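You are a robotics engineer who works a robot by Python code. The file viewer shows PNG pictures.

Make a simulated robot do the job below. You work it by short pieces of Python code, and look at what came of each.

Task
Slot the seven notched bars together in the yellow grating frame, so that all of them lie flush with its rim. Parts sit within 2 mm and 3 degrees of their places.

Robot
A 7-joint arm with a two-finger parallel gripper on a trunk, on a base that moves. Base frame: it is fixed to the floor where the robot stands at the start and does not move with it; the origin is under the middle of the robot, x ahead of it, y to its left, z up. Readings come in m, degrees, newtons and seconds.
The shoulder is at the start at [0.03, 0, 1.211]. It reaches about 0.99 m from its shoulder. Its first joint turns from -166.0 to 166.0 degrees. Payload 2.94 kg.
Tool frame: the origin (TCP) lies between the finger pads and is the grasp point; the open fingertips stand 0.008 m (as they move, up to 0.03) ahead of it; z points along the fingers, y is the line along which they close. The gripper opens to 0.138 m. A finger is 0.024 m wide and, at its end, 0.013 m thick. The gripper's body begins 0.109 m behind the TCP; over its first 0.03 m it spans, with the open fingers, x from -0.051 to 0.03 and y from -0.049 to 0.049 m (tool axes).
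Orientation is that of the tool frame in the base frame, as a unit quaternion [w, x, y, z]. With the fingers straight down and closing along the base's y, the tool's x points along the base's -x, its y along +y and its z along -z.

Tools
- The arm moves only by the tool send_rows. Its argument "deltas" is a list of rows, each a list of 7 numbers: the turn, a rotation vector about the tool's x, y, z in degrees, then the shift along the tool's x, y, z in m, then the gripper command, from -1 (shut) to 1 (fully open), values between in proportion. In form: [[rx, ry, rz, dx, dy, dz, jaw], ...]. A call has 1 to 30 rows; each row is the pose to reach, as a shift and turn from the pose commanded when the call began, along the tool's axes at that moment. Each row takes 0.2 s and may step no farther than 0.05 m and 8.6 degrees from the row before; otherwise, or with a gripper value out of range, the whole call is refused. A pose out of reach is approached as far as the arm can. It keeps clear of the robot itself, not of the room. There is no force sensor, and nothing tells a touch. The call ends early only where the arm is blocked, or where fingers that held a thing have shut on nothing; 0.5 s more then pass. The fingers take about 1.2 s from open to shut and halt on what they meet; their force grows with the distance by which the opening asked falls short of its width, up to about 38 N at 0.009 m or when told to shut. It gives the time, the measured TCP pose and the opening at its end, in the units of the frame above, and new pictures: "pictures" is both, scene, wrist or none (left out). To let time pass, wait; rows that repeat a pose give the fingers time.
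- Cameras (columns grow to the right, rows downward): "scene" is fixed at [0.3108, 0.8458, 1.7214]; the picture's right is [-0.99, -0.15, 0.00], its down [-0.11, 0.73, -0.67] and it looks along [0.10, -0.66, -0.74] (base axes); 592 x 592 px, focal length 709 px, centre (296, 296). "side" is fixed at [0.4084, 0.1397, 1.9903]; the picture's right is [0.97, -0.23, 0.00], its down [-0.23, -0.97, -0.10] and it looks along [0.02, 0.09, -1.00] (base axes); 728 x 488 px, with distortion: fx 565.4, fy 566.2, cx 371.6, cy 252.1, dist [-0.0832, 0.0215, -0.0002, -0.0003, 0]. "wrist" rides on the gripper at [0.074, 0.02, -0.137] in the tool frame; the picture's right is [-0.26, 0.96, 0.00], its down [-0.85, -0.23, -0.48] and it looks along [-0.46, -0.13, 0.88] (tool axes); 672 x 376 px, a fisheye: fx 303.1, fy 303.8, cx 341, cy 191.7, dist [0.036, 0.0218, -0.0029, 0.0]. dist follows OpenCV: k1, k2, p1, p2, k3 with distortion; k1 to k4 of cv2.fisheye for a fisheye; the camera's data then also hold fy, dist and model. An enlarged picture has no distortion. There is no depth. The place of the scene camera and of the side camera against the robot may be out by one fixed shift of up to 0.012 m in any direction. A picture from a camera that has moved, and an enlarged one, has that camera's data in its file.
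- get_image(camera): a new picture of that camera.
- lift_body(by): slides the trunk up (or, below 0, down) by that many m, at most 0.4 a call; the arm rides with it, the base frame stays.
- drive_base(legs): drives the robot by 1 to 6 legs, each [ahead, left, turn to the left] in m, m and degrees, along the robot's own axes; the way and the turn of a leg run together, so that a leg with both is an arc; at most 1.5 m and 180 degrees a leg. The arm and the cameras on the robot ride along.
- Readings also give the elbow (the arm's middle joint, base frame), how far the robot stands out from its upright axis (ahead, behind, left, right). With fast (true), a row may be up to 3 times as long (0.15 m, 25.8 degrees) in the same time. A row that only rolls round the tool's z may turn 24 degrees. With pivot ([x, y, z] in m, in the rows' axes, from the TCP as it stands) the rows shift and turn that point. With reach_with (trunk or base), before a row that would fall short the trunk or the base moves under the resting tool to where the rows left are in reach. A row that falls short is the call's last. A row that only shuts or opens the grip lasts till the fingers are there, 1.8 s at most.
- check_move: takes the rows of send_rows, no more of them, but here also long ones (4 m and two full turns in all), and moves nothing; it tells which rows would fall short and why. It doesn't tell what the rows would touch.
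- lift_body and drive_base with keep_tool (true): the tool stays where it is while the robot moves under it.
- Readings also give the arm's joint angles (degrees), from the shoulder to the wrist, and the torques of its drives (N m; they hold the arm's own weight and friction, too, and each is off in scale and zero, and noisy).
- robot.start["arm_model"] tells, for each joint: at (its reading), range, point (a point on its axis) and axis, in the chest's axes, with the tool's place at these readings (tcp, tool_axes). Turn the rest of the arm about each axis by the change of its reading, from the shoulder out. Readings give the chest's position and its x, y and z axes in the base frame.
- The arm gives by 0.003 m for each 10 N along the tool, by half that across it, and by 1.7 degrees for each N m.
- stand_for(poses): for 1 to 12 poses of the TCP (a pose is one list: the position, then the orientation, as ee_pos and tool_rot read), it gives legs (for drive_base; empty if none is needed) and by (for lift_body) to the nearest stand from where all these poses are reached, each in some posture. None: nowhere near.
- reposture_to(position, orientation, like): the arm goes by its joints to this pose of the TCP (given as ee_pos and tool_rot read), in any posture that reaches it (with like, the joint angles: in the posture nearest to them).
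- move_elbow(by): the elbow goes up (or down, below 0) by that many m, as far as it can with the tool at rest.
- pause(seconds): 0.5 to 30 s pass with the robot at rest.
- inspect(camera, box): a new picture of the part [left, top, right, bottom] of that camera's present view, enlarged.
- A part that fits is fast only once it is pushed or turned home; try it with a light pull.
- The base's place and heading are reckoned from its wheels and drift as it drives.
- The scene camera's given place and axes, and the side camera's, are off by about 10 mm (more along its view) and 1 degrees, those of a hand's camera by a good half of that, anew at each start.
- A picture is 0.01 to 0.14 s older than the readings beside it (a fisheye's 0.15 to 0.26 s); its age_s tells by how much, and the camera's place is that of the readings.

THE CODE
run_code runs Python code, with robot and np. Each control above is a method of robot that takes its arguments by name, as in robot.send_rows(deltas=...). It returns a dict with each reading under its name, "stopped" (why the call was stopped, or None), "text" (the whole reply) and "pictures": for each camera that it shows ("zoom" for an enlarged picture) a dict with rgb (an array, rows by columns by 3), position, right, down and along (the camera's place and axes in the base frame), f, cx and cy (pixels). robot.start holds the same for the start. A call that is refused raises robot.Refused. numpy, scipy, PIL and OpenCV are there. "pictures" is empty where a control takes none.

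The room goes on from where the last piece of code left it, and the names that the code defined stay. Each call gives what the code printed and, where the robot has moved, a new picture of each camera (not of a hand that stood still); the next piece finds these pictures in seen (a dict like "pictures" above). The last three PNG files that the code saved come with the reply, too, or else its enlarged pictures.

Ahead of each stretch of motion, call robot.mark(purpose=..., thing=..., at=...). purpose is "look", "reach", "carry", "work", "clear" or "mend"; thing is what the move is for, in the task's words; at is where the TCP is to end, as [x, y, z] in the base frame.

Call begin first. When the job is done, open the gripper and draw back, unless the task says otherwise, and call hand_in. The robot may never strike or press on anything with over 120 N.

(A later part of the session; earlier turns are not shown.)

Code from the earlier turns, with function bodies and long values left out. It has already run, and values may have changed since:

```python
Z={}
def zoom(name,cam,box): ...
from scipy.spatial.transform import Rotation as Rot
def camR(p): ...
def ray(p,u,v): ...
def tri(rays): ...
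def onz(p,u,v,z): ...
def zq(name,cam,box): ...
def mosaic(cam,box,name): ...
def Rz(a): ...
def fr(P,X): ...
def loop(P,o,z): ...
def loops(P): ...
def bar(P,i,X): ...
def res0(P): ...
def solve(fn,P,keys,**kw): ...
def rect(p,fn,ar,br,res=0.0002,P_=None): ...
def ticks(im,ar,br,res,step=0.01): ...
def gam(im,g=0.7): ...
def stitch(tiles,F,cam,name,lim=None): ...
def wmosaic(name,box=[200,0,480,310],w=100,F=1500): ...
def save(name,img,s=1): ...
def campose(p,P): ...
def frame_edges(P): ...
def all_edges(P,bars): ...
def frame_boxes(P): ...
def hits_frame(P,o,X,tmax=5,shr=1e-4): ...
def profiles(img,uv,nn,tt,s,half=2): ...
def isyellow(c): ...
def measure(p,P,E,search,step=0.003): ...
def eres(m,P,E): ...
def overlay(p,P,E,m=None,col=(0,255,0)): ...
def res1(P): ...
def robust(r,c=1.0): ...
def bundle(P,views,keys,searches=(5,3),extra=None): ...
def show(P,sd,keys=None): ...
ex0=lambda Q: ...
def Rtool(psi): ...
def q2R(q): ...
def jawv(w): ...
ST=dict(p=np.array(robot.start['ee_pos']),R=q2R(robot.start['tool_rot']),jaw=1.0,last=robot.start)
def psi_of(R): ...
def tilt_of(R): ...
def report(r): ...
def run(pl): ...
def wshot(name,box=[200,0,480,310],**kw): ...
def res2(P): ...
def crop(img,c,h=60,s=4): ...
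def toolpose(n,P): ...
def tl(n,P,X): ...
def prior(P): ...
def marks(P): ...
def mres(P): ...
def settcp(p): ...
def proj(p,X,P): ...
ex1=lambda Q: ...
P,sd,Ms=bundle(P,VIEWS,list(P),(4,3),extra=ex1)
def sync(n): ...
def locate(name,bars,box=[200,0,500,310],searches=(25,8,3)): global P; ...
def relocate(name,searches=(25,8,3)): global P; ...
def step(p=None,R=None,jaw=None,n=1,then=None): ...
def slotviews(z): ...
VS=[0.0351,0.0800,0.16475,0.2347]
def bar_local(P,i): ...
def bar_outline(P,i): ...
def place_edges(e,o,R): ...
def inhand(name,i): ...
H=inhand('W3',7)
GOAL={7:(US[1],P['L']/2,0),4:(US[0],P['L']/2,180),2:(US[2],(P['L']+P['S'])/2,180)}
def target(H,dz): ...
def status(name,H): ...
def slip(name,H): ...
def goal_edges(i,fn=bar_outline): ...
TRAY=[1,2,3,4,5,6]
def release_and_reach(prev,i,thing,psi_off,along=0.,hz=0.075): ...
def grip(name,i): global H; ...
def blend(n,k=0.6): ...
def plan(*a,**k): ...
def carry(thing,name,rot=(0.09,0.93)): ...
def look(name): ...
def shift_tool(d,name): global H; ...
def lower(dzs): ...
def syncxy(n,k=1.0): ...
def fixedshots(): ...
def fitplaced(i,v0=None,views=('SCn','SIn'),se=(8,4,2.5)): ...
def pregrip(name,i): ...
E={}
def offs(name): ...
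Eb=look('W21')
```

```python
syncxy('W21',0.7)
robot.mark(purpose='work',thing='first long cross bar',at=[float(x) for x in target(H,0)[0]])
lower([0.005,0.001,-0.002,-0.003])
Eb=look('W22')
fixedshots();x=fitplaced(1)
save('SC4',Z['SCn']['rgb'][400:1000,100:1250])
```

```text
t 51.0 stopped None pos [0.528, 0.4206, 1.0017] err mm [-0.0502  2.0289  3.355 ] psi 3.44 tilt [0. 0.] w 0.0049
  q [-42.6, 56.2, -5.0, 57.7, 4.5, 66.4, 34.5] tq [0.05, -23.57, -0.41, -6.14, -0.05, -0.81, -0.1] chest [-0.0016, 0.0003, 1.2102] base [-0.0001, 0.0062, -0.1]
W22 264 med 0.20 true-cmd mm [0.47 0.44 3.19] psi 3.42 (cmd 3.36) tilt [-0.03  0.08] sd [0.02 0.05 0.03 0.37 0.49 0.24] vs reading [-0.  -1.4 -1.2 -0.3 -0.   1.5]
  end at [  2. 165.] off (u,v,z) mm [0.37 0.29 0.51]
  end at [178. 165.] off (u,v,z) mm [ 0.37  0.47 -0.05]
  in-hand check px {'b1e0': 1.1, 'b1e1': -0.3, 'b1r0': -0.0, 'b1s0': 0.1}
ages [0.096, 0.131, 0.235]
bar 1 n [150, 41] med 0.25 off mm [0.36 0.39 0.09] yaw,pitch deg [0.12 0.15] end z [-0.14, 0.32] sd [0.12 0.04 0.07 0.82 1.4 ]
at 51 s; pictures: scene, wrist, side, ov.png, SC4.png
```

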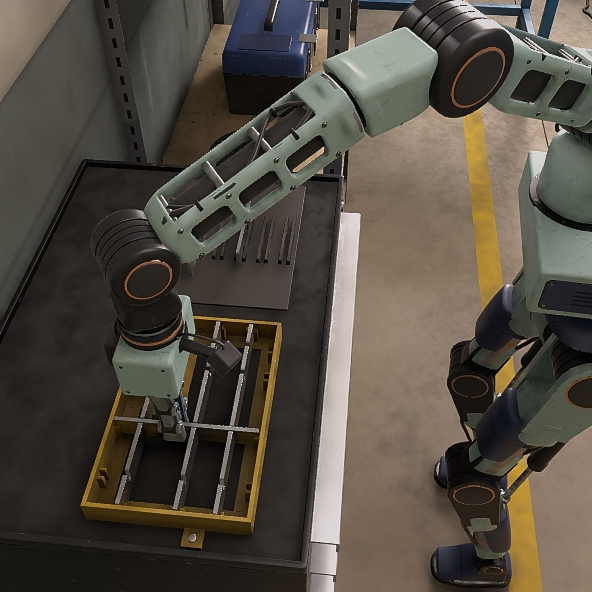

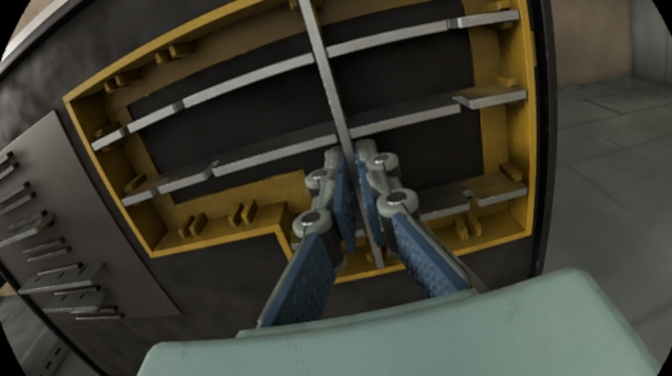

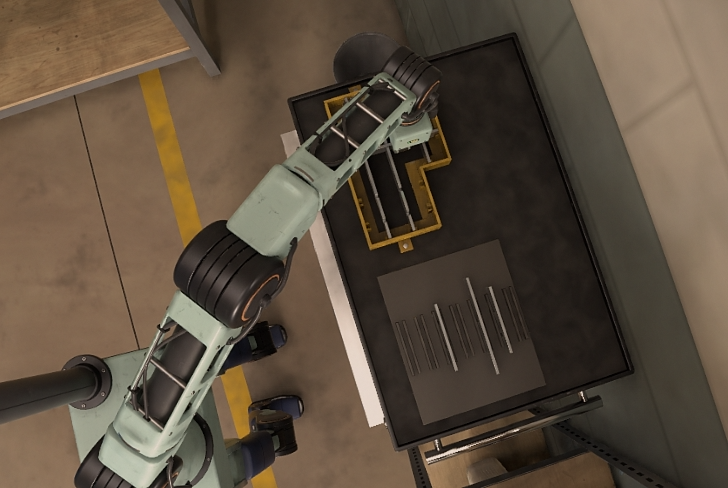

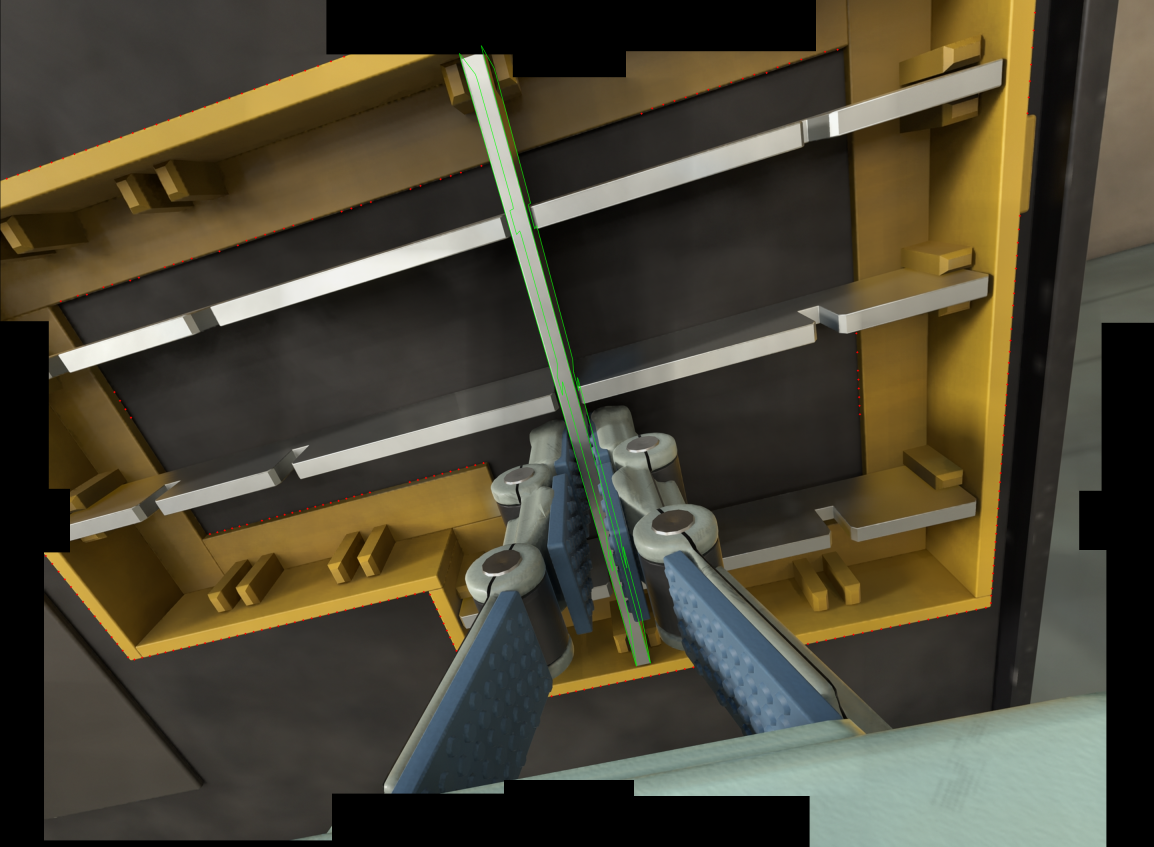

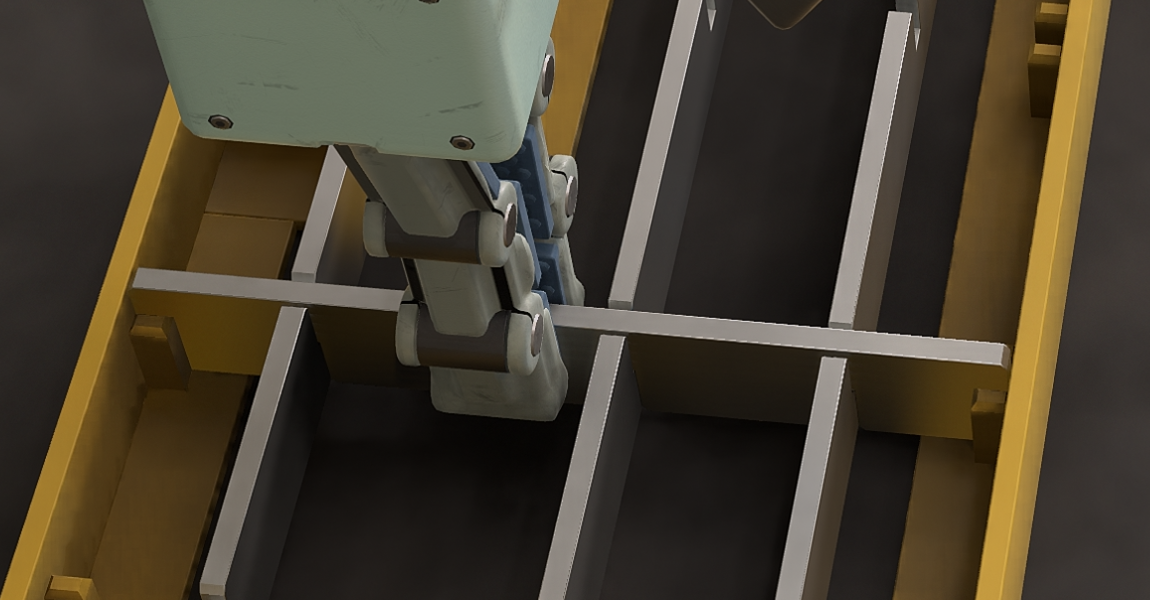

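```python
ST['p']=ST['p']+[0.001,0.001,0]
g=release_and_reach('first long cross bar',5,'second long cross bar',-90,along=-0.013)
pregrip('W23',5)
fixedshots()
for i in(7,4,2,1):fitplaced(i)
```

```text
t 51.8 stopped None pos [0.5288, 0.4196, 0.9995] err mm [-0.2502  0.0289  1.155 ] psi 3.44 tilt [0. 0.] w 0.022
  q [-42.6, 56.3, -5.0, 57.9, 4.5, 66.0, 34.5] tq [0.15, -26.01, -0.59, -6.8, -0.04, -0.16, -0.09] chest [-0.0013, 0.0006, 1.21] base [-0.0001, 0.0062, -0.1]
[[  0.5291   0.4196   1.0067   3.363   -0.6812]
 [  0.5291   0.4196   1.0241   3.363   -0.6812]
 [  0.5293   0.4183   1.0503   3.3149  -0.6812]
 [  0.5344   0.3876   1.0643  -1.1175  -0.6812]
 [  0.5391   0.3597   1.0689  -8.7309  -0.6812]
 [  0.5437   0.3321   1.0717 -16.3444  -0.6812]
 [  0.5484   0.3044   1.0734 -23.9578  -0.6812]
 [  0.553    0.2766   1.0746 -31.5712  -0.6812]
 [  0.5577   0.2488   1.0753 -39.1847  -0.6812]
 [  0.5624   0.221    1.0756 -46.7981  -0.6812]
 [  0.567    0.1932   1.0755 -54.4115  -0.6812]
 [  0.5717   0.1654   1.0751 -62.025   -0.6812]
 [  0.5764   0.1377   1.0739 -69.6384  -0.6812]
 [  0.581    0.1099   1.0718 -77.2518  -0.6812]
 [  0.5863   0.0786   1.0673 -84.7212  -0.6812]
 [  0.5911   0.0496   1.0519 -86.6197  -0.6812]
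 [  0.5912   0.0494   1.0264 -86.6197  -0.6812]
 [  0.5912   0.0494   1.01   -86.6197  -0.6812]
 [  0.5912   0.0494   1.0026 -86.6197  -0.6812]]
t 56.0 stopped None pos [0.5912, 0.0506, 1.0049] err mm [0.0357 1.2283 2.3291] psi -86.44 tilt [-0.24 -0.09] w 0.022
  q [-22.7, 43.8, -26.3, 85.8, 21.7, 55.4, 76.9] tq [-0.09, -21.79, -2.0, -5.92, 0.0, -0.21, -0.1] chest [-0.0013, 0.0006, 1.2097] base [-0.0001, 0.0062, -0.1]
W23 242 med 0.58 true-cmd mm [1.48 1.24 3.54] psi -86.58 (cmd -86.62) tilt [-0.1   0.15] sd [0.03 0.05 0.08 0.93 1.26 0.28] vs reading [ 0.9  0.9 -0.1  2.9  2.8  0.3]
bar in tool mm [11.87 -1.51 14.53]
ages [0.083, 0.118, 0.222]
bar 7 n [254, 248] med 0.16 off mm [ 0.23 -0.01  0.19] yaw,pitch deg [0.01 0.05] end z [0.08, 0.3] sd [0.02 0.06 0.1  0.23 0.91]
bar 4 n [254, 243] med 0.16 off mm [0.37 0.44 0.16] yaw,pitch deg [ 0.01 -0.07] end z [0.33, -0.01] sd [0.02 0.07 0.12 0.2  0.91]
bar 2 n [154, 152] med 0.21 off mm [0.28 0.02 0.29] yaw,pitch deg [-0.05 -0.01] end z [0.3, 0.28] sd [0.04 0.07 0.12 0.6  1.85]
bar 1 n [180, 180] med 0.21 off mm [0.41 0.42 0.17] yaw,pitch deg [0.05 0.05] end z [0.09, 0.24] sd [0.1  0.02 0.04 0.37 0.72]
at 56 s; pictures: scene, wrist, side, ov.png
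```

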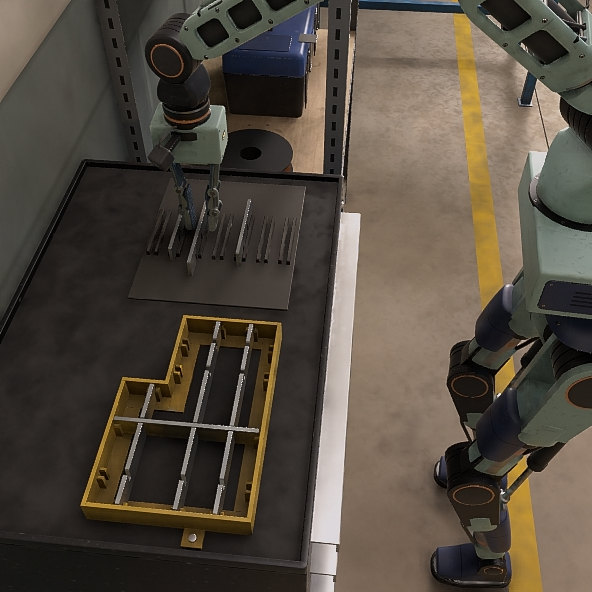

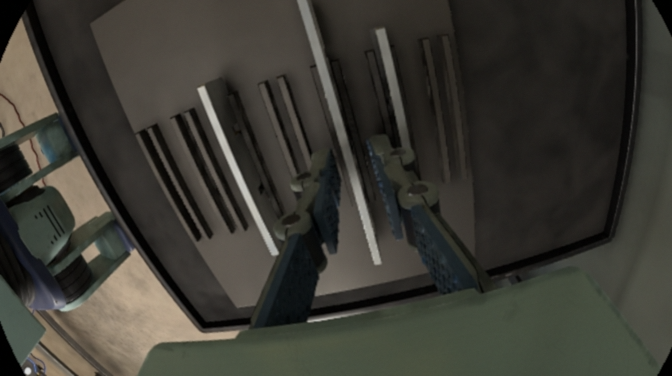

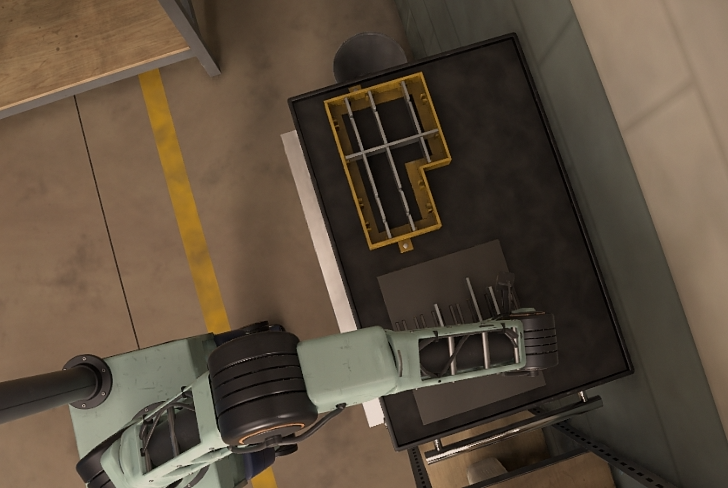

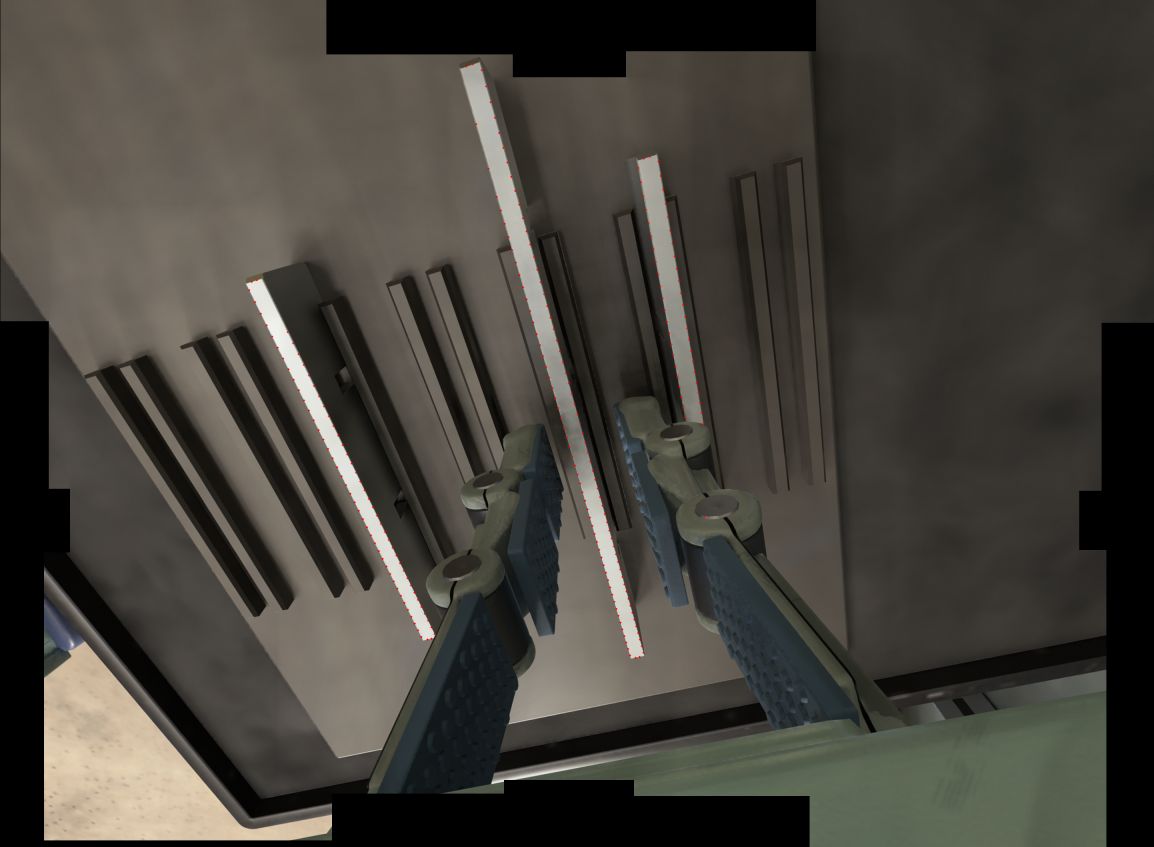

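```python
def grip(name,i,p=None):
    global H
    r=run(step(jaw=-1) if p is None else step(p,jaw=jawv(0.015),then=-1));TRAY.remove(i)
    locate(name,TRAY,box=[130,0,560,320]);H=inhand(name,i)
    assert 0.003<ST['last']['width']<0.006 and abs(H['o'][1])<0.001
syncxy('W23',0.8)
grip('W24',5,g)
blend('W24')
ST['p']=ST['p']-[0.001,0.001,0]   # the hand has landed about 1 mm short over the frame's far part
Eb=carry('second long cross bar','W25')
fixedshots();print(offs('W25')*1000);x=fitplaced(5,offs('W25'))
save('SC4',overlay(Z['SCn'],P,Eb),0.7)
```

```text
t 56.7 stopped None pos [0.5909, 0.0497, 1.0029] err mm [-0.2643  0.3283  0.3291] psi -86.44 tilt [-0.16 -0.17] w 0.0049
  q [-22.6, 43.7, -26.3, 86.1, 21.7, 55.2, 76.7] tq [0.31, -21.72, -2.13, -5.97, -0.03, -0.1, -0.1] chest [-0.0012, 0.0006, 1.2097] base [-0.0001, 0.0062, -0.1]
W24 154 med 0.36 true-cmd mm [-0.18  0.75  1.26] psi -86.51 (cmd -86.62) tilt [-0.13 -0.25] sd [0.11 0.05 0.21 1.04 4.52 0.31] vs reading [ 1.9  0.3  0.5 -0.3 -5.5  1.6]
in hand 126 med 0.39 corr [-0.08 -0.42  0.01] pos [12.28 -0.08 12.23] axis [ 1.     -0.0004 -0.0024] [('b5e0', np.float64(-2.2)), ('b5e0', np.float64(-2.2)), ('b5e1', np.float64(-0.1)), ('b5e1', np.float64(-0.2))]
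17 every row is in reach
[[  0.5901   0.0488   1.0131 -86.5521  -1.    ]
 [  0.5901   0.0488   1.0345 -86.5521  -1.    ]
 [  0.5888   0.0572   1.0638 -85.9299  -1.    ]
 [  0.5829   0.0961   1.0742 -79.3915  -1.    ]
 [  0.5288   0.4544   1.0733   2.1528  -1.    ]
 [  0.5241   0.4852   1.0665   3.3665  -1.    ]
 [  0.5236   0.4884   1.0476   3.3665  -1.    ]
 [  0.5236   0.4884   1.0388   3.3665  -1.    ]]
t 60.6 stopped None pos [0.5233, 0.4893, 1.0396] err mm [-0.3008  0.8699  0.7923] psi 3.44 tilt [0.23 0.01] w 0.0049
  q [-46.0, 65.4, -4.4, 33.1, 4.2, 81.3, 40.1] tq [0.7, -28.67, -0.12, -7.78, -0.08, -0.13, -0.1] chest [-0.0012, 0.0007, 1.2097] base [-0.0001, 0.0062, -0.1]
W25 271 med 0.17 true-cmd mm [-0.76 -0.41  0.83] psi 3.00 (cmd 3.37) tilt [0.39 0.04] sd [0.09 0.07 0.12 0.78 1.17 0.18] vs reading [-0.8 -0.3 -0.3  3.3  2.4 -7.2]
  end at [178. 235.] off (u,v,z) mm [-0.9  -0.56 35.62]
  end at [  2. 235.] off (u,v,z) mm [-0.89  0.57 36.1 ]
  in-hand check px {'b5e0': -2.3, 'b5e1': -0.1, 'b5r0': 0.5, 'b5s0': -0.0}
ages [0.089, 0.123, 0.227]
[-0.8133 -0.2003 35.8626 -6.4196  2.6845]
bar 5 n [147, 87] med 0.29 off mm [-0.44 -0.04 35.8 ] yaw,pitch deg [-0.25  0.11] end z [35.63, 35.98] sd [0.09 0.03 0.06 0.64 1.21]
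at 61 s; pictures: scene, wrist, side, ov.png, SC4.png
```

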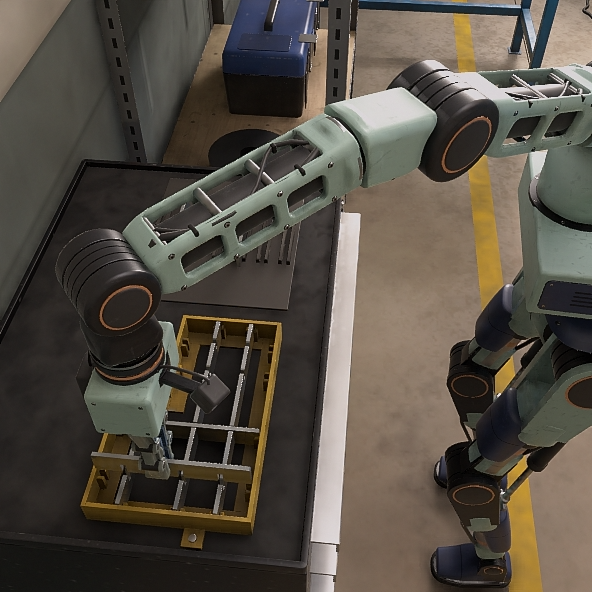

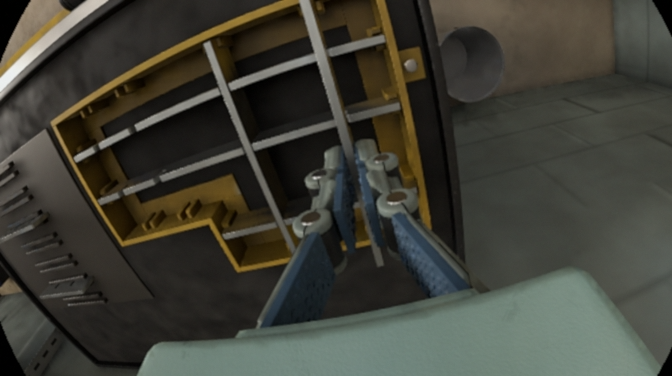

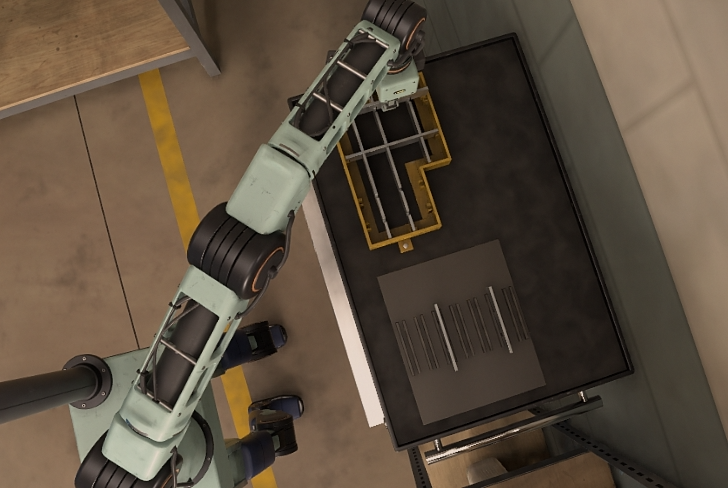

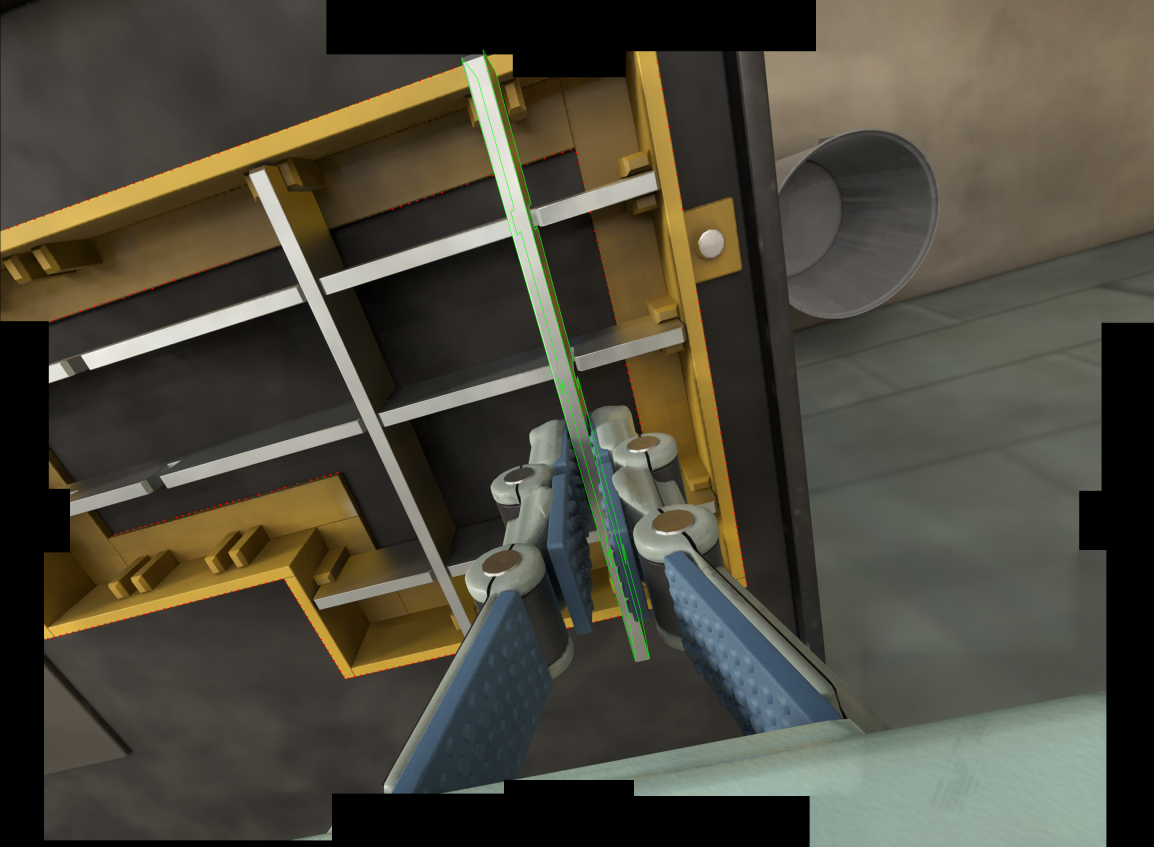

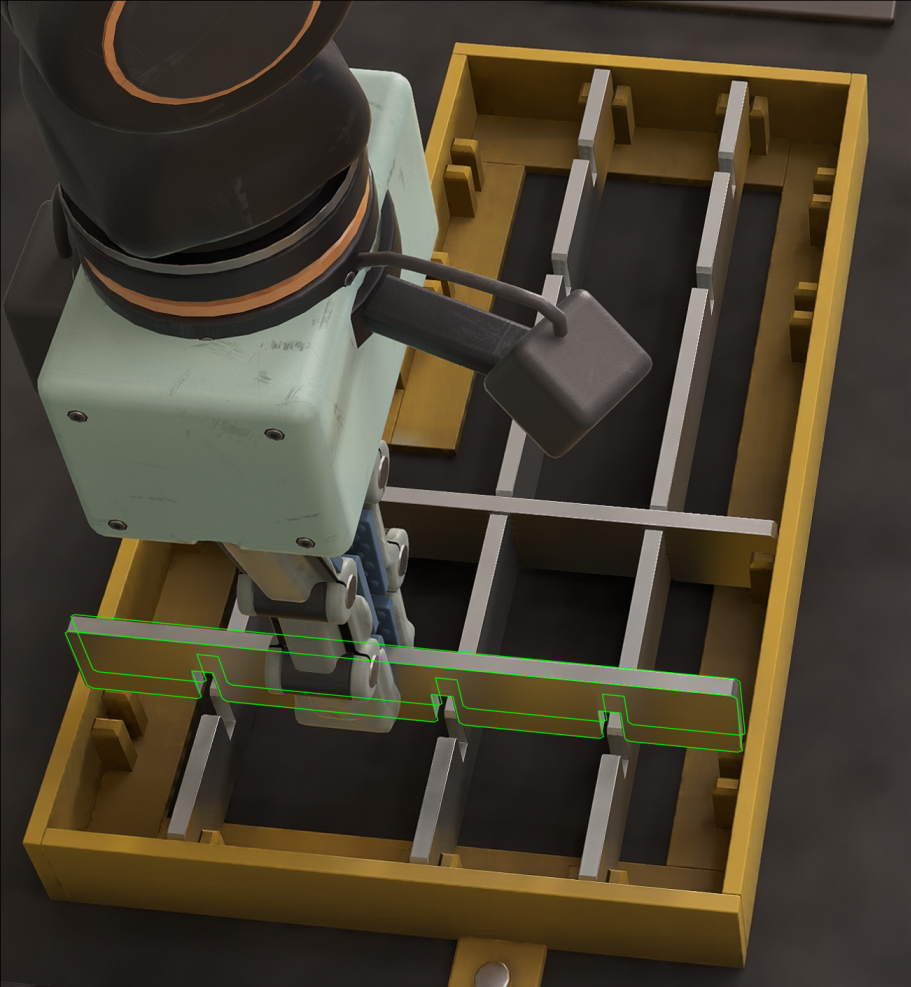

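```python
syncxy('W25',0.55)
lower([0.032,0.027,0.022,0.018,0.015,0.012,0.009])
Eb=look('W26')
fixedshots();print(offs('W26')*1000);x=fitplaced(5,offs('W26')-[0,0,0.001,0,0])
save('SC4',Z['SCn']['rgb'][750:1350,50:1200])
```

```text
t 62.2 stopped None pos [0.5233, 0.4886, 1.0127] err mm [-0.3008  0.1699 -0.1077] psi 3.44 tilt [0.23 0.01] w 0.0049
  q [-46.0, 66.6, -4.3, 35.0, 4.2, 78.2, 40.0] tq [0.84, -28.72, -0.45, -8.15, -0.14, -0.02, -0.14] chest [-0.0012, 0.0009, 1.2096] base [-0.0001, 0.0062, -0.1]
W26 239 med 0.23 true-cmd mm [ 0.52 -0.55  2.91] psi 3.33 (cmd 3.37) tilt [0.4  0.13] sd [0.06 0.04 0.09 0.66 1.01 0.19] vs reading [-0.1 -1.3  2.9  3.7  2.9 -1.2]
  end at [178. 235.] off (u,v,z) mm [ 0.3  -0.33 11.58]
  end at [  2. 235.] off (u,v,z) mm [ 0.31 -0.21 12.35]
  in-hand check px {'b5e0': -2.5, 'b5e1': -0.2, 'b5r0': -0.3, 'b5s0': 0.5}
ages [0.068, 0.103, 0.24]
[ 0.4355 -0.4876 11.965  -0.6683  4.3612]
bar 5 n [149, 67] med 0.23 off mm [ 0.32 -0.27  9.48] yaw,pitch deg [ 0.08 -0.11] end z [9.65, 9.31] sd [0.1  0.03 0.06 0.63 1.24]
at 62 s; pictures: scene, wrist, side, ov.png, SC4.png
```

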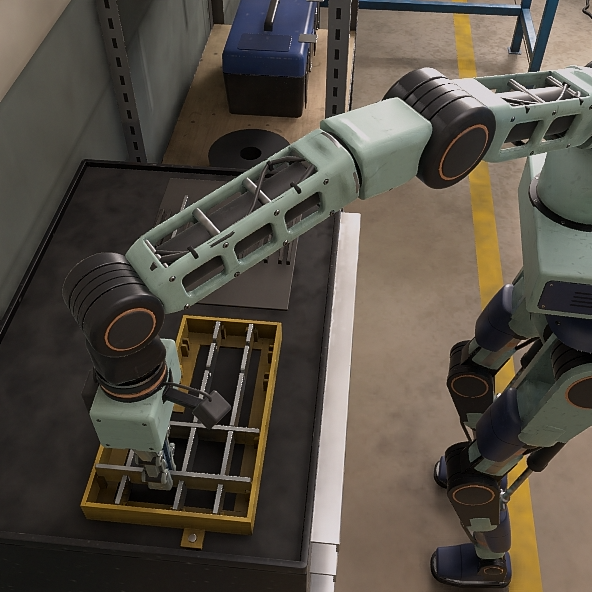

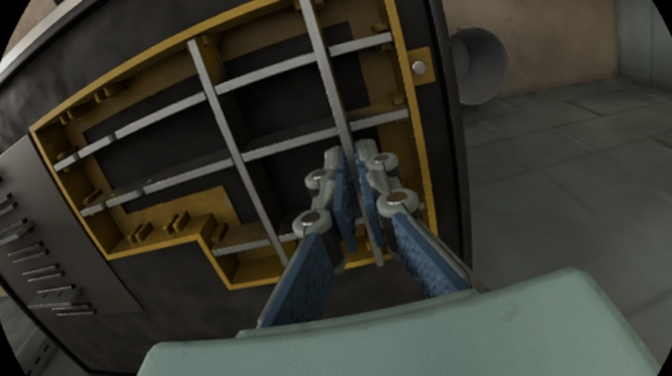

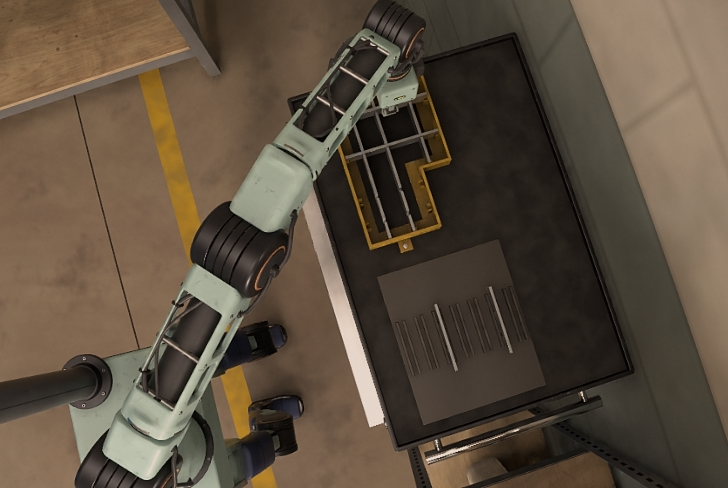

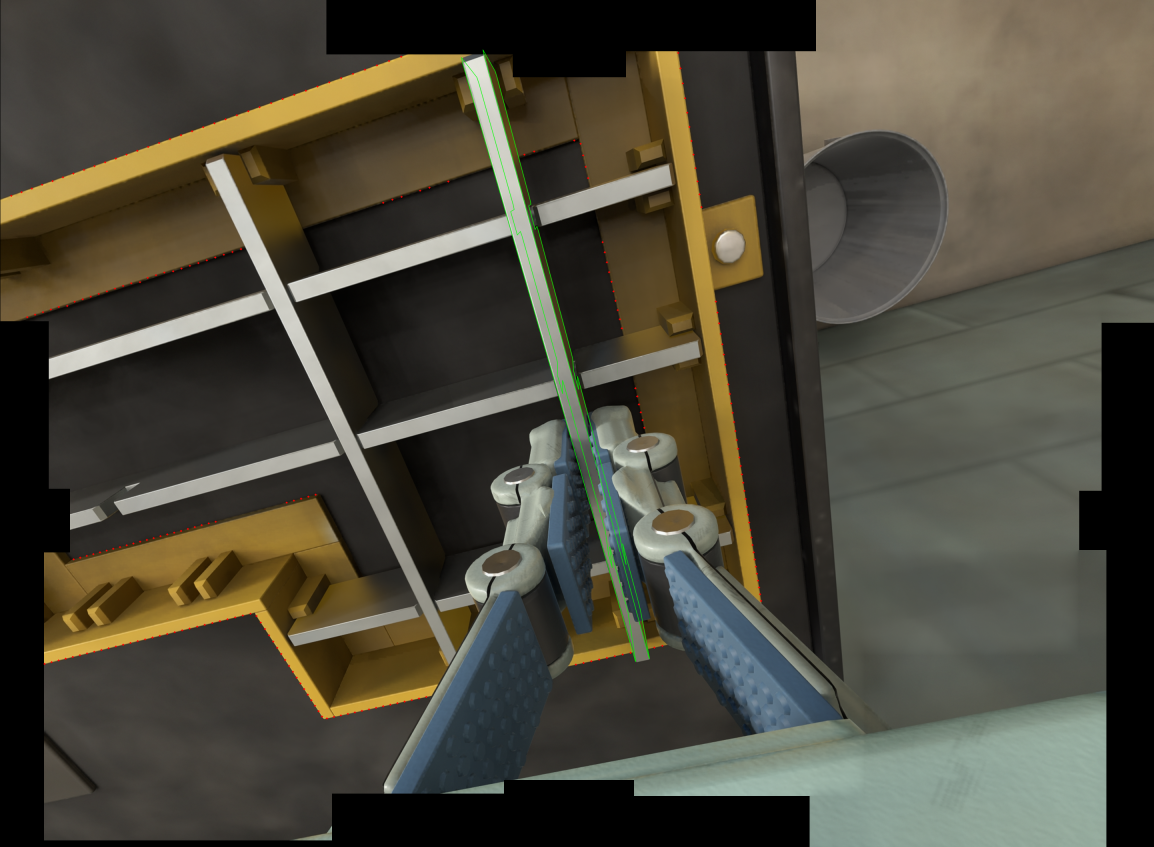

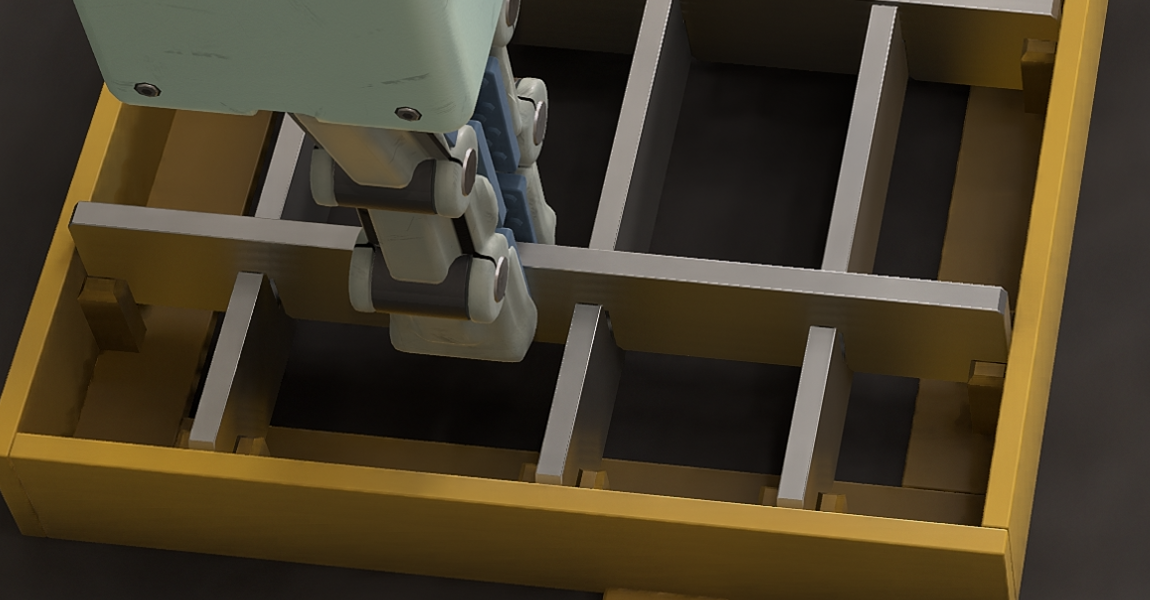

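```python
syncxy('W26',0.5)
robot.mark(purpose='work',thing='second long cross bar',at=[float(x) for x in target(H,0)[0]])
lower([0.005,0.001,-0.002,-0.003])
fixedshots();x=fitplaced(5)
save('SC4',Z['SCn']['rgb'][750:1350,50:1200])
```

```text
t 63.1 stopped None pos [0.5242, 0.4889, 1.0036] err mm [0.5992 0.4699 2.7923] psi 3.44 tilt [ 0.35 -0.1 ] w 0.0049
  q [-46.0, 67.1, -4.2, 35.7, 4.2, 77.1, 39.9] tq [0.5, -25.82, -0.14, -6.45, 0.03, -0.37, -0.07] chest [-0.0015, 0.0004, 1.2098] base [-0.0001, 0.0062, -0.1]
ages [0.099, 0.067, 0.238]
bar 5 n [148, 73] med 0.23 off mm [ 0.1  -0.19  0.17] yaw,pitch deg [ 0.2  -0.12] end z [0.36, -0.02] sd [0.1  0.03 0.06 0.61 1.22]
at 63 s; pictures: scene, wrist, side, SC4.png
```

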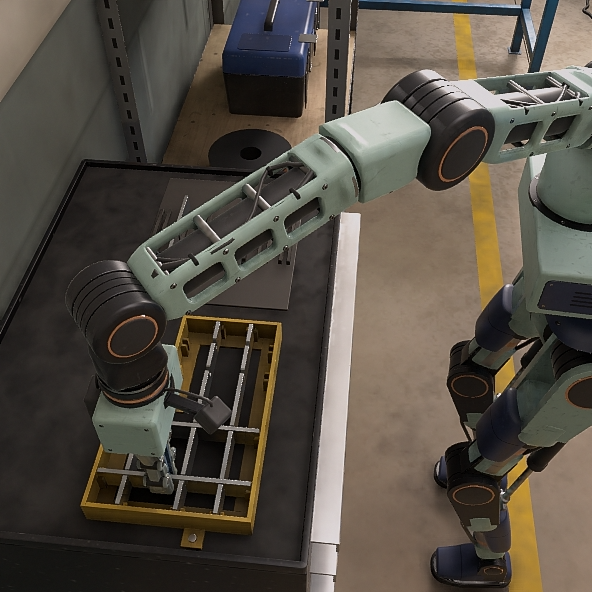

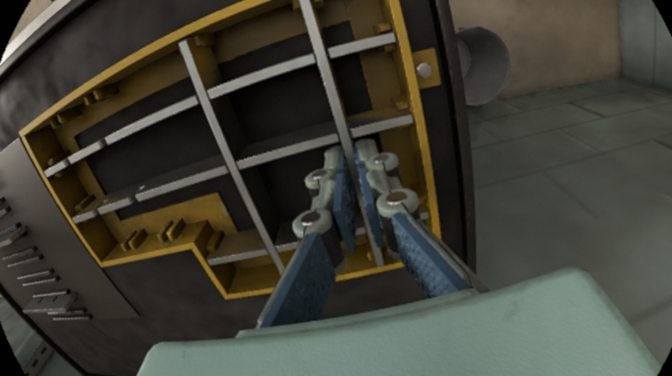

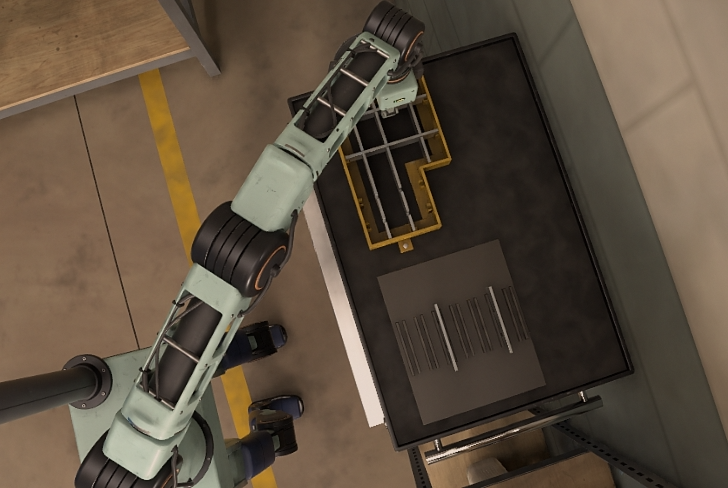

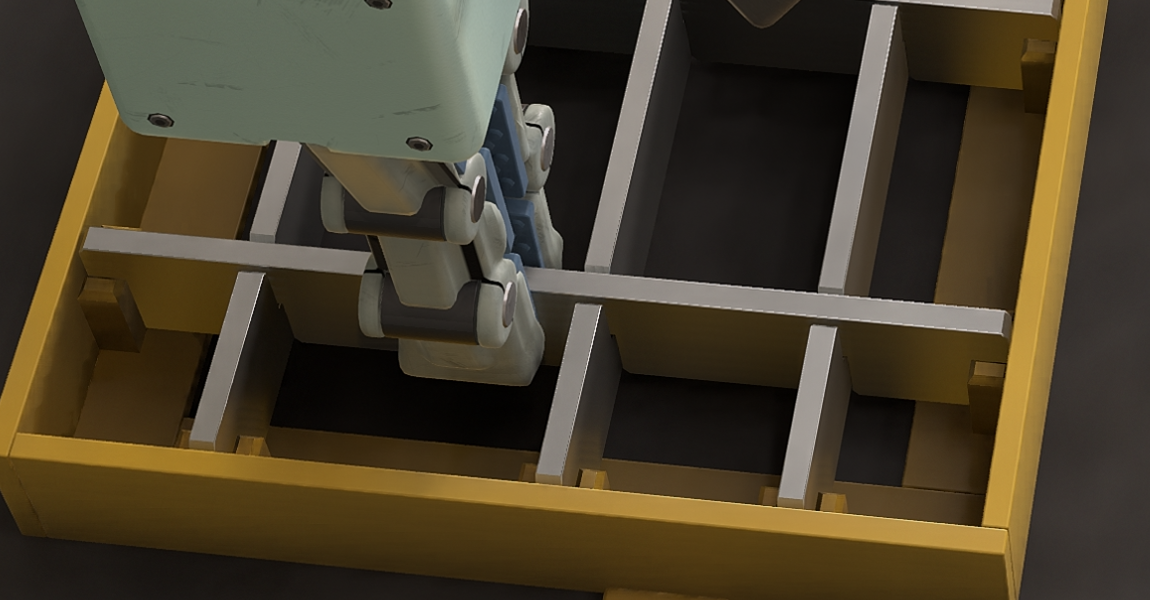

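```python
def relocate(name,searches=(25,8,3)):
    global P
    p=Z[name];keys=[name+k for k in 'xyzabc'];sr=0.006 if len(p['bars']) not in(1,2) else 0.0005
    E=all_edges(P,p['bars'])
    for se in searches:
        m=measure(p,P,E,se)
        f=lambda Q:np.r_[robust(eres(m,Q,E),max(1,se/5)),[Q[name+k]/0.003 for k in 'xyz'],[Q[name+k]/sr for k in 'ab'],Q[name+'c']/0.006]
        P,s,sd=solve(f,P,keys)
    p['m']=m;r=eres(m,P,E);o,R=toolpose(name,P)
    print(name,len(r),'med %.2f'%np.median(np.abs(r)),'true-cmd mm',((o-p['cmd'][0])*1000).round(2),'psi %.2f (cmd %.2f)'%(psi_of(R),psi_of(p['cmd'][1])),'tilt',tilt_of(R)[:2].round(2),'sd',np.round([sd[k]*1000 for k in keys],2),'vs reading',np.round([P[k]*1000 for k in keys],1))
    return o,R
ST['p']=ST['p']+[0.0012,0.0012,0]
g=release_and_reach('second long cross bar',6,'first short cross bar',90,along=-0.005)
pregrip('W27',6)
fixedshots()
for i in(7,4,2,1,5):fitplaced(i)
```

```text
t 63.9 stopped None pos [0.5232, 0.4894, 1.0016] err mm [-1.6008 -0.2301  0.7923] psi 3.44 tilt [ 0.35 -0.1 ] w 0.0218
  q [-46.0, 67.0, -4.2, 36.0, 4.2, 76.7, 39.9] tq [0.26, -27.94, -0.33, -7.09, -0.01, -0.19, -0.08] chest [-0.0013, 0.0006, 1.2097] base [-0.0001, 0.0062, -0.1]
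[[ 0.5248  0.4896  1.0095  3.3665 -0.6812]
 [ 0.5248  0.4896  1.0279  3.3665 -0.6812]
 [ 0.5256  0.4862  1.0548  3.3668 -0.6812]
 [ 0.5336  0.4519  1.0667  6.7188 -0.6812]
 [ 0.5413  0.4185  1.0711 14.5472 -0.6812]
 [ 0.5487  0.3865  1.0736 22.3976 -0.6812]
 [ 0.5562  0.3544  1.0752 30.2481 -0.6812]
 [ 0.5636  0.3224  1.0761 38.0986 -0.6812]
 [ 0.571   0.2903  1.0766 45.9491 -0.6812]
 [ 0.5785  0.2582  1.0767 53.7996 -0.6812]
 [ 0.5859  0.2261  1.0765 61.6501 -0.6812]
 [ 0.5933  0.194   1.0758 69.5005 -0.6812]
 [ 0.6008  0.162   1.0745 77.351  -0.6812]
 [ 0.6082  0.13    1.0723 85.2015 -0.6812]
 [ 0.6167  0.0935  1.0675 92.2333 -0.6812]
 [ 0.6242  0.0608  1.0544 93.3892 -0.6812]
 [ 0.6246  0.0593  1.0277 93.3892 -0.6812]
 [ 0.6246  0.0593  1.0103 93.3892 -0.6812]
 [ 0.6246  0.0593  1.0026 93.3892 -0.6812]]
t 68.1 stopped None pos [0.6231, 0.0576, 1.0018] err mm [-1.4789 -1.7287 -0.7709] psi 93.24 tilt [0.16 0.17] w 0.0218
  q [0.2, 46.7, 9.6, 76.5, -8.2, 57.5, -82.4] tq [-0.23, -22.24, 0.68, -6.47, -0.12, -0.16, -0.06] chest [-0.0014, 0.0006, 1.2101] base [-0.0001, 0.0062, -0.1]
W27 164 med 0.26 true-cmd mm [-0.18 -0.13  0.31] psi 93.17 (cmd 93.39) tilt [0.08 0.04] sd [0.02 0.05 0.05 0.43 0.5  0.28] vs reading [0.4 1.5 0.3 0.  0.  0.5]
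bar in tool mm [-5.1  -0.17 11.32]
ages [0.086, 0.121, 0.225]
bar 7 n [254, 249] med 0.15 off mm [ 0.23 -0.01  0.2 ] yaw,pitch deg [0.01 0.05] end z [0.08, 0.31] sd [0.02 0.06 0.1  0.23 0.89]
bar 4 n [254, 248] med 0.16 off mm [ 0.31 -0.04  0.22] yaw,pitch deg [ 0.03 -0.07] end z [0.39, 0.06] sd [0.02 0.06 0.11 0.2  0.91]
bar 2 n [154, 154] med 0.21 off mm [0.27 0.   0.26] yaw,pitch deg [-0.03  0.  ] end z [0.26, 0.27] sd [0.04 0.06 0.12 0.59 1.8 ]
bar 1 n [180, 180] med 0.20 off mm [0.41 0.42 0.17] yaw,pitch deg [0.05 0.05] end z [0.1, 0.24] sd [0.1  0.02 0.04 0.37 0.72]
bar 5 n [177, 180] med 0.22 off mm [ 0.11 -0.07  0.21] yaw,pitch deg [ 0.13 -0.  ] end z [0.22, 0.21] sd [0.08 0.02 0.04 0.34 0.73]
at 68 s; pictures: scene, wrist, side, ov.png
```

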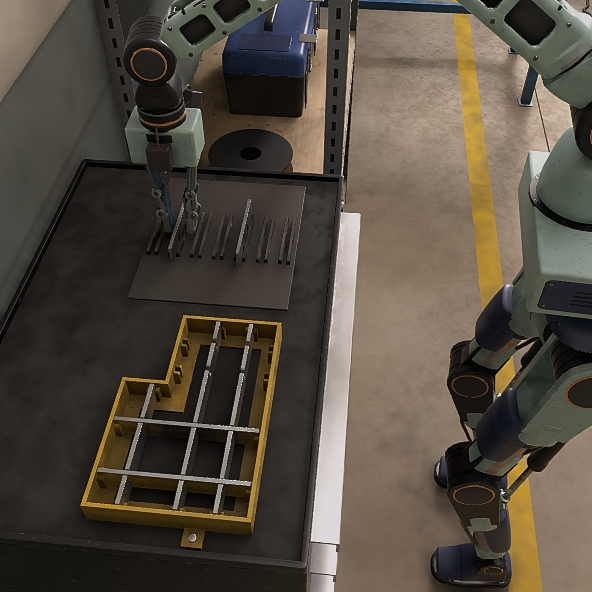

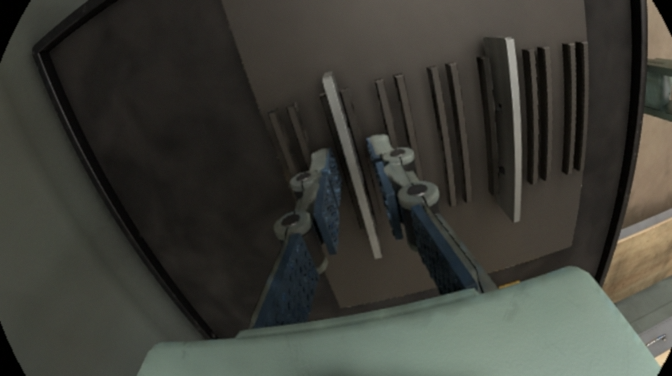

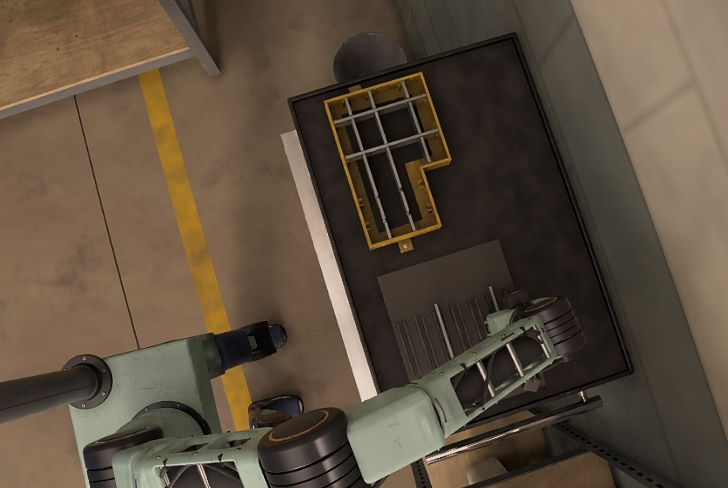

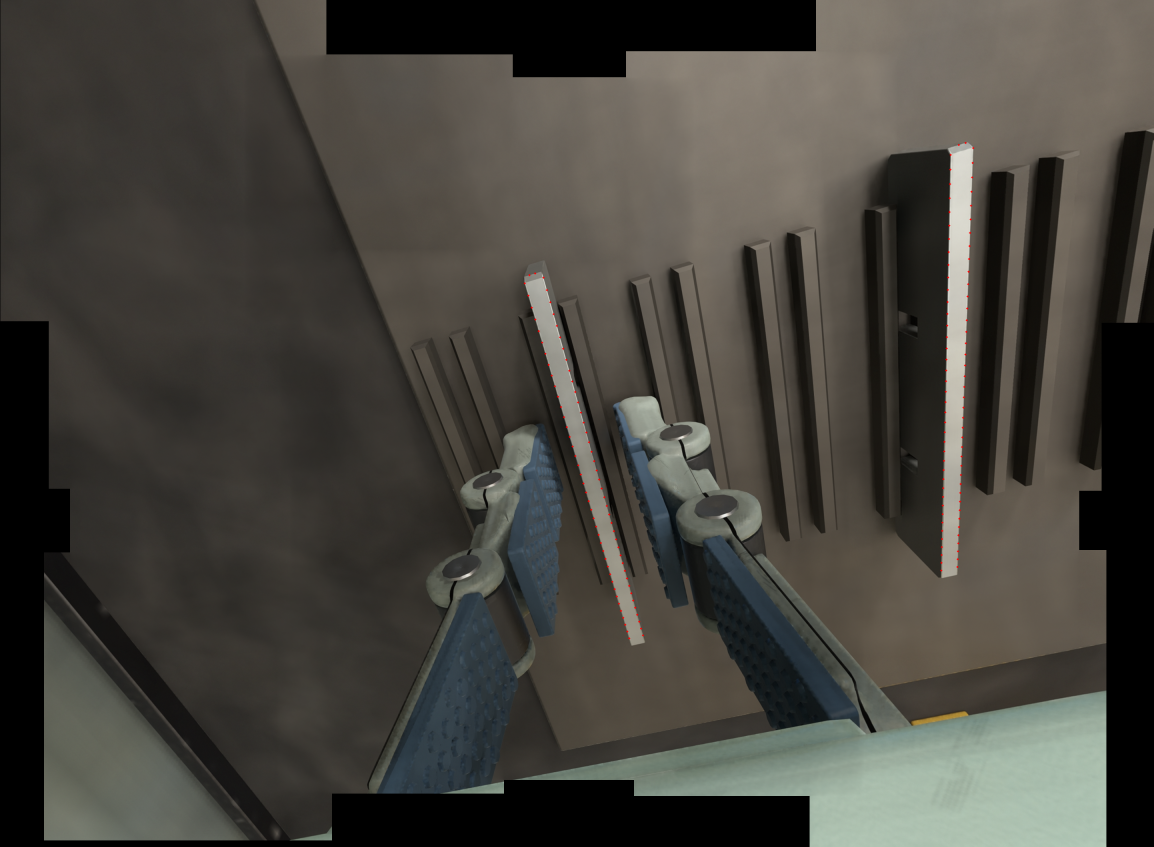

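```python
def grip(name,i,p=None):
    global H
    r=run(step(jaw=-1) if p is None else step(p,jaw=jawv(0.015),then=-1))
    locate(name,TRAY,box=[130,0,560,320]);H=inhand(name,i);TRAY.remove(i)
    assert 0.003<ST['last']['width']<0.006 and abs(H['o'][1])<0.001 and 0.008<H['o'][2]<0.015
grip('W28',6)
blend('W28')
ST['p']=ST['p']-[0.001,0.0,0]
Eb=carry('first short cross bar','W29',rot=(0.12,0.88))
fixedshots();print(offs('W29')*1000);x=fitplaced(6,offs('W29'))
save('SC4',overlay(Z['SCn'],P,Eb)[0:700,350:1300])
```

```text
t 68.9 stopped None pos [0.6231, 0.0577, 1.0014] err mm [-1.4789 -1.6287 -1.1709] psi 93.24 tilt [0.08 0.08] w 0.005
  q [0.2, 46.7, 9.6, 76.5, -8.2, 57.5, -82.4] tq [0.5, -23.43, 0.66, -6.61, -0.06, -0.15, -0.09] chest [-0.0013, 0.0006, 1.21] base [-0.0001, 0.0062, -0.1]
W28 145 med 0.21 true-cmd mm [ 0.06 -0.41 -1.14] psi 93.18 (cmd 93.39) tilt [0.05 0.05] sd [0.02 0.05 0.05 0.43 0.5  0.3 ] vs reading [ 0.7  1.1 -0.7 -0.3  0.   0.2]
in hand 93 med 0.16 corr [ 0.04 -3.24 -0.  ] pos [-5.4   0.04  9.86] axis [-1.      0.0032  0.001 ] [('b6e0', np.float64(0.0)), ('b6e0', np.float64(-0.0))]
17 every row is in reach
[[ 0.6236  0.0591  1.0114 93.2617 -1.    ]
 [ 0.6236  0.0591  1.032  93.2617 -1.    ]
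 [ 0.6212  0.064   1.0621 92.1213 -1.    ]
 [ 0.6095  0.0873  1.0724 84.381  -1.    ]
 [ 0.5018  0.303   1.0722  3.8859 -1.    ]
 [ 0.4886  0.3294  1.0639  3.2048 -1.    ]
 [ 0.4877  0.3312  1.0449  3.2048 -1.    ]
 [ 0.4877  0.3312  1.0364  3.2048 -1.    ]]
t 72.9 stopped None pos [0.4868, 0.3305, 1.0386] err mm [-0.9171 -0.7386  2.2013] psi 3.21 tilt [0.11 0.23] w 0.005
  q [-40.0, 38.7, -6.4, 84.0, 4.9, 57.7, 29.2] tq [0.36, -22.01, -0.53, -7.11, 0.08, 0.07, -0.09] chest [-0.0012, 0.0007, 1.2095] base [-0.0001, 0.0062, -0.1]
W29 268 med 0.12 true-cmd mm [-0.45 -1.97  1.55] psi 3.73 (cmd 3.20) tilt [0.08 0.11] sd [0.06 0.06 0.07 0.52 0.84 0.14] vs reading [ 0.8 -0.7 -1.4  0.2 -2.2 10.6]
  end at [ 2. 80.] off (u,v,z) mm [-0.68 -2.4  36.71]
  end at [123.  80.] off (u,v,z) mm [-0.68 -1.27 36.36]
  in-hand check px {'b6r0': -0.9, 'b6s0': 0.4}
ages [0.091, 0.126, 0.23]
[-0.5934 -1.8776 36.5365  9.2524 -2.8577]
bar 6 n [98, 21] med 0.35 off mm [ 0.64 -1.78 37.59] yaw,pitch deg [ 0.41 -0.06] end z [37.66, 37.53] sd [0.1  0.08 0.1  1.67 2.28]
at 73 s; pictures: scene, wrist, side, ov.png, SC4.png
```

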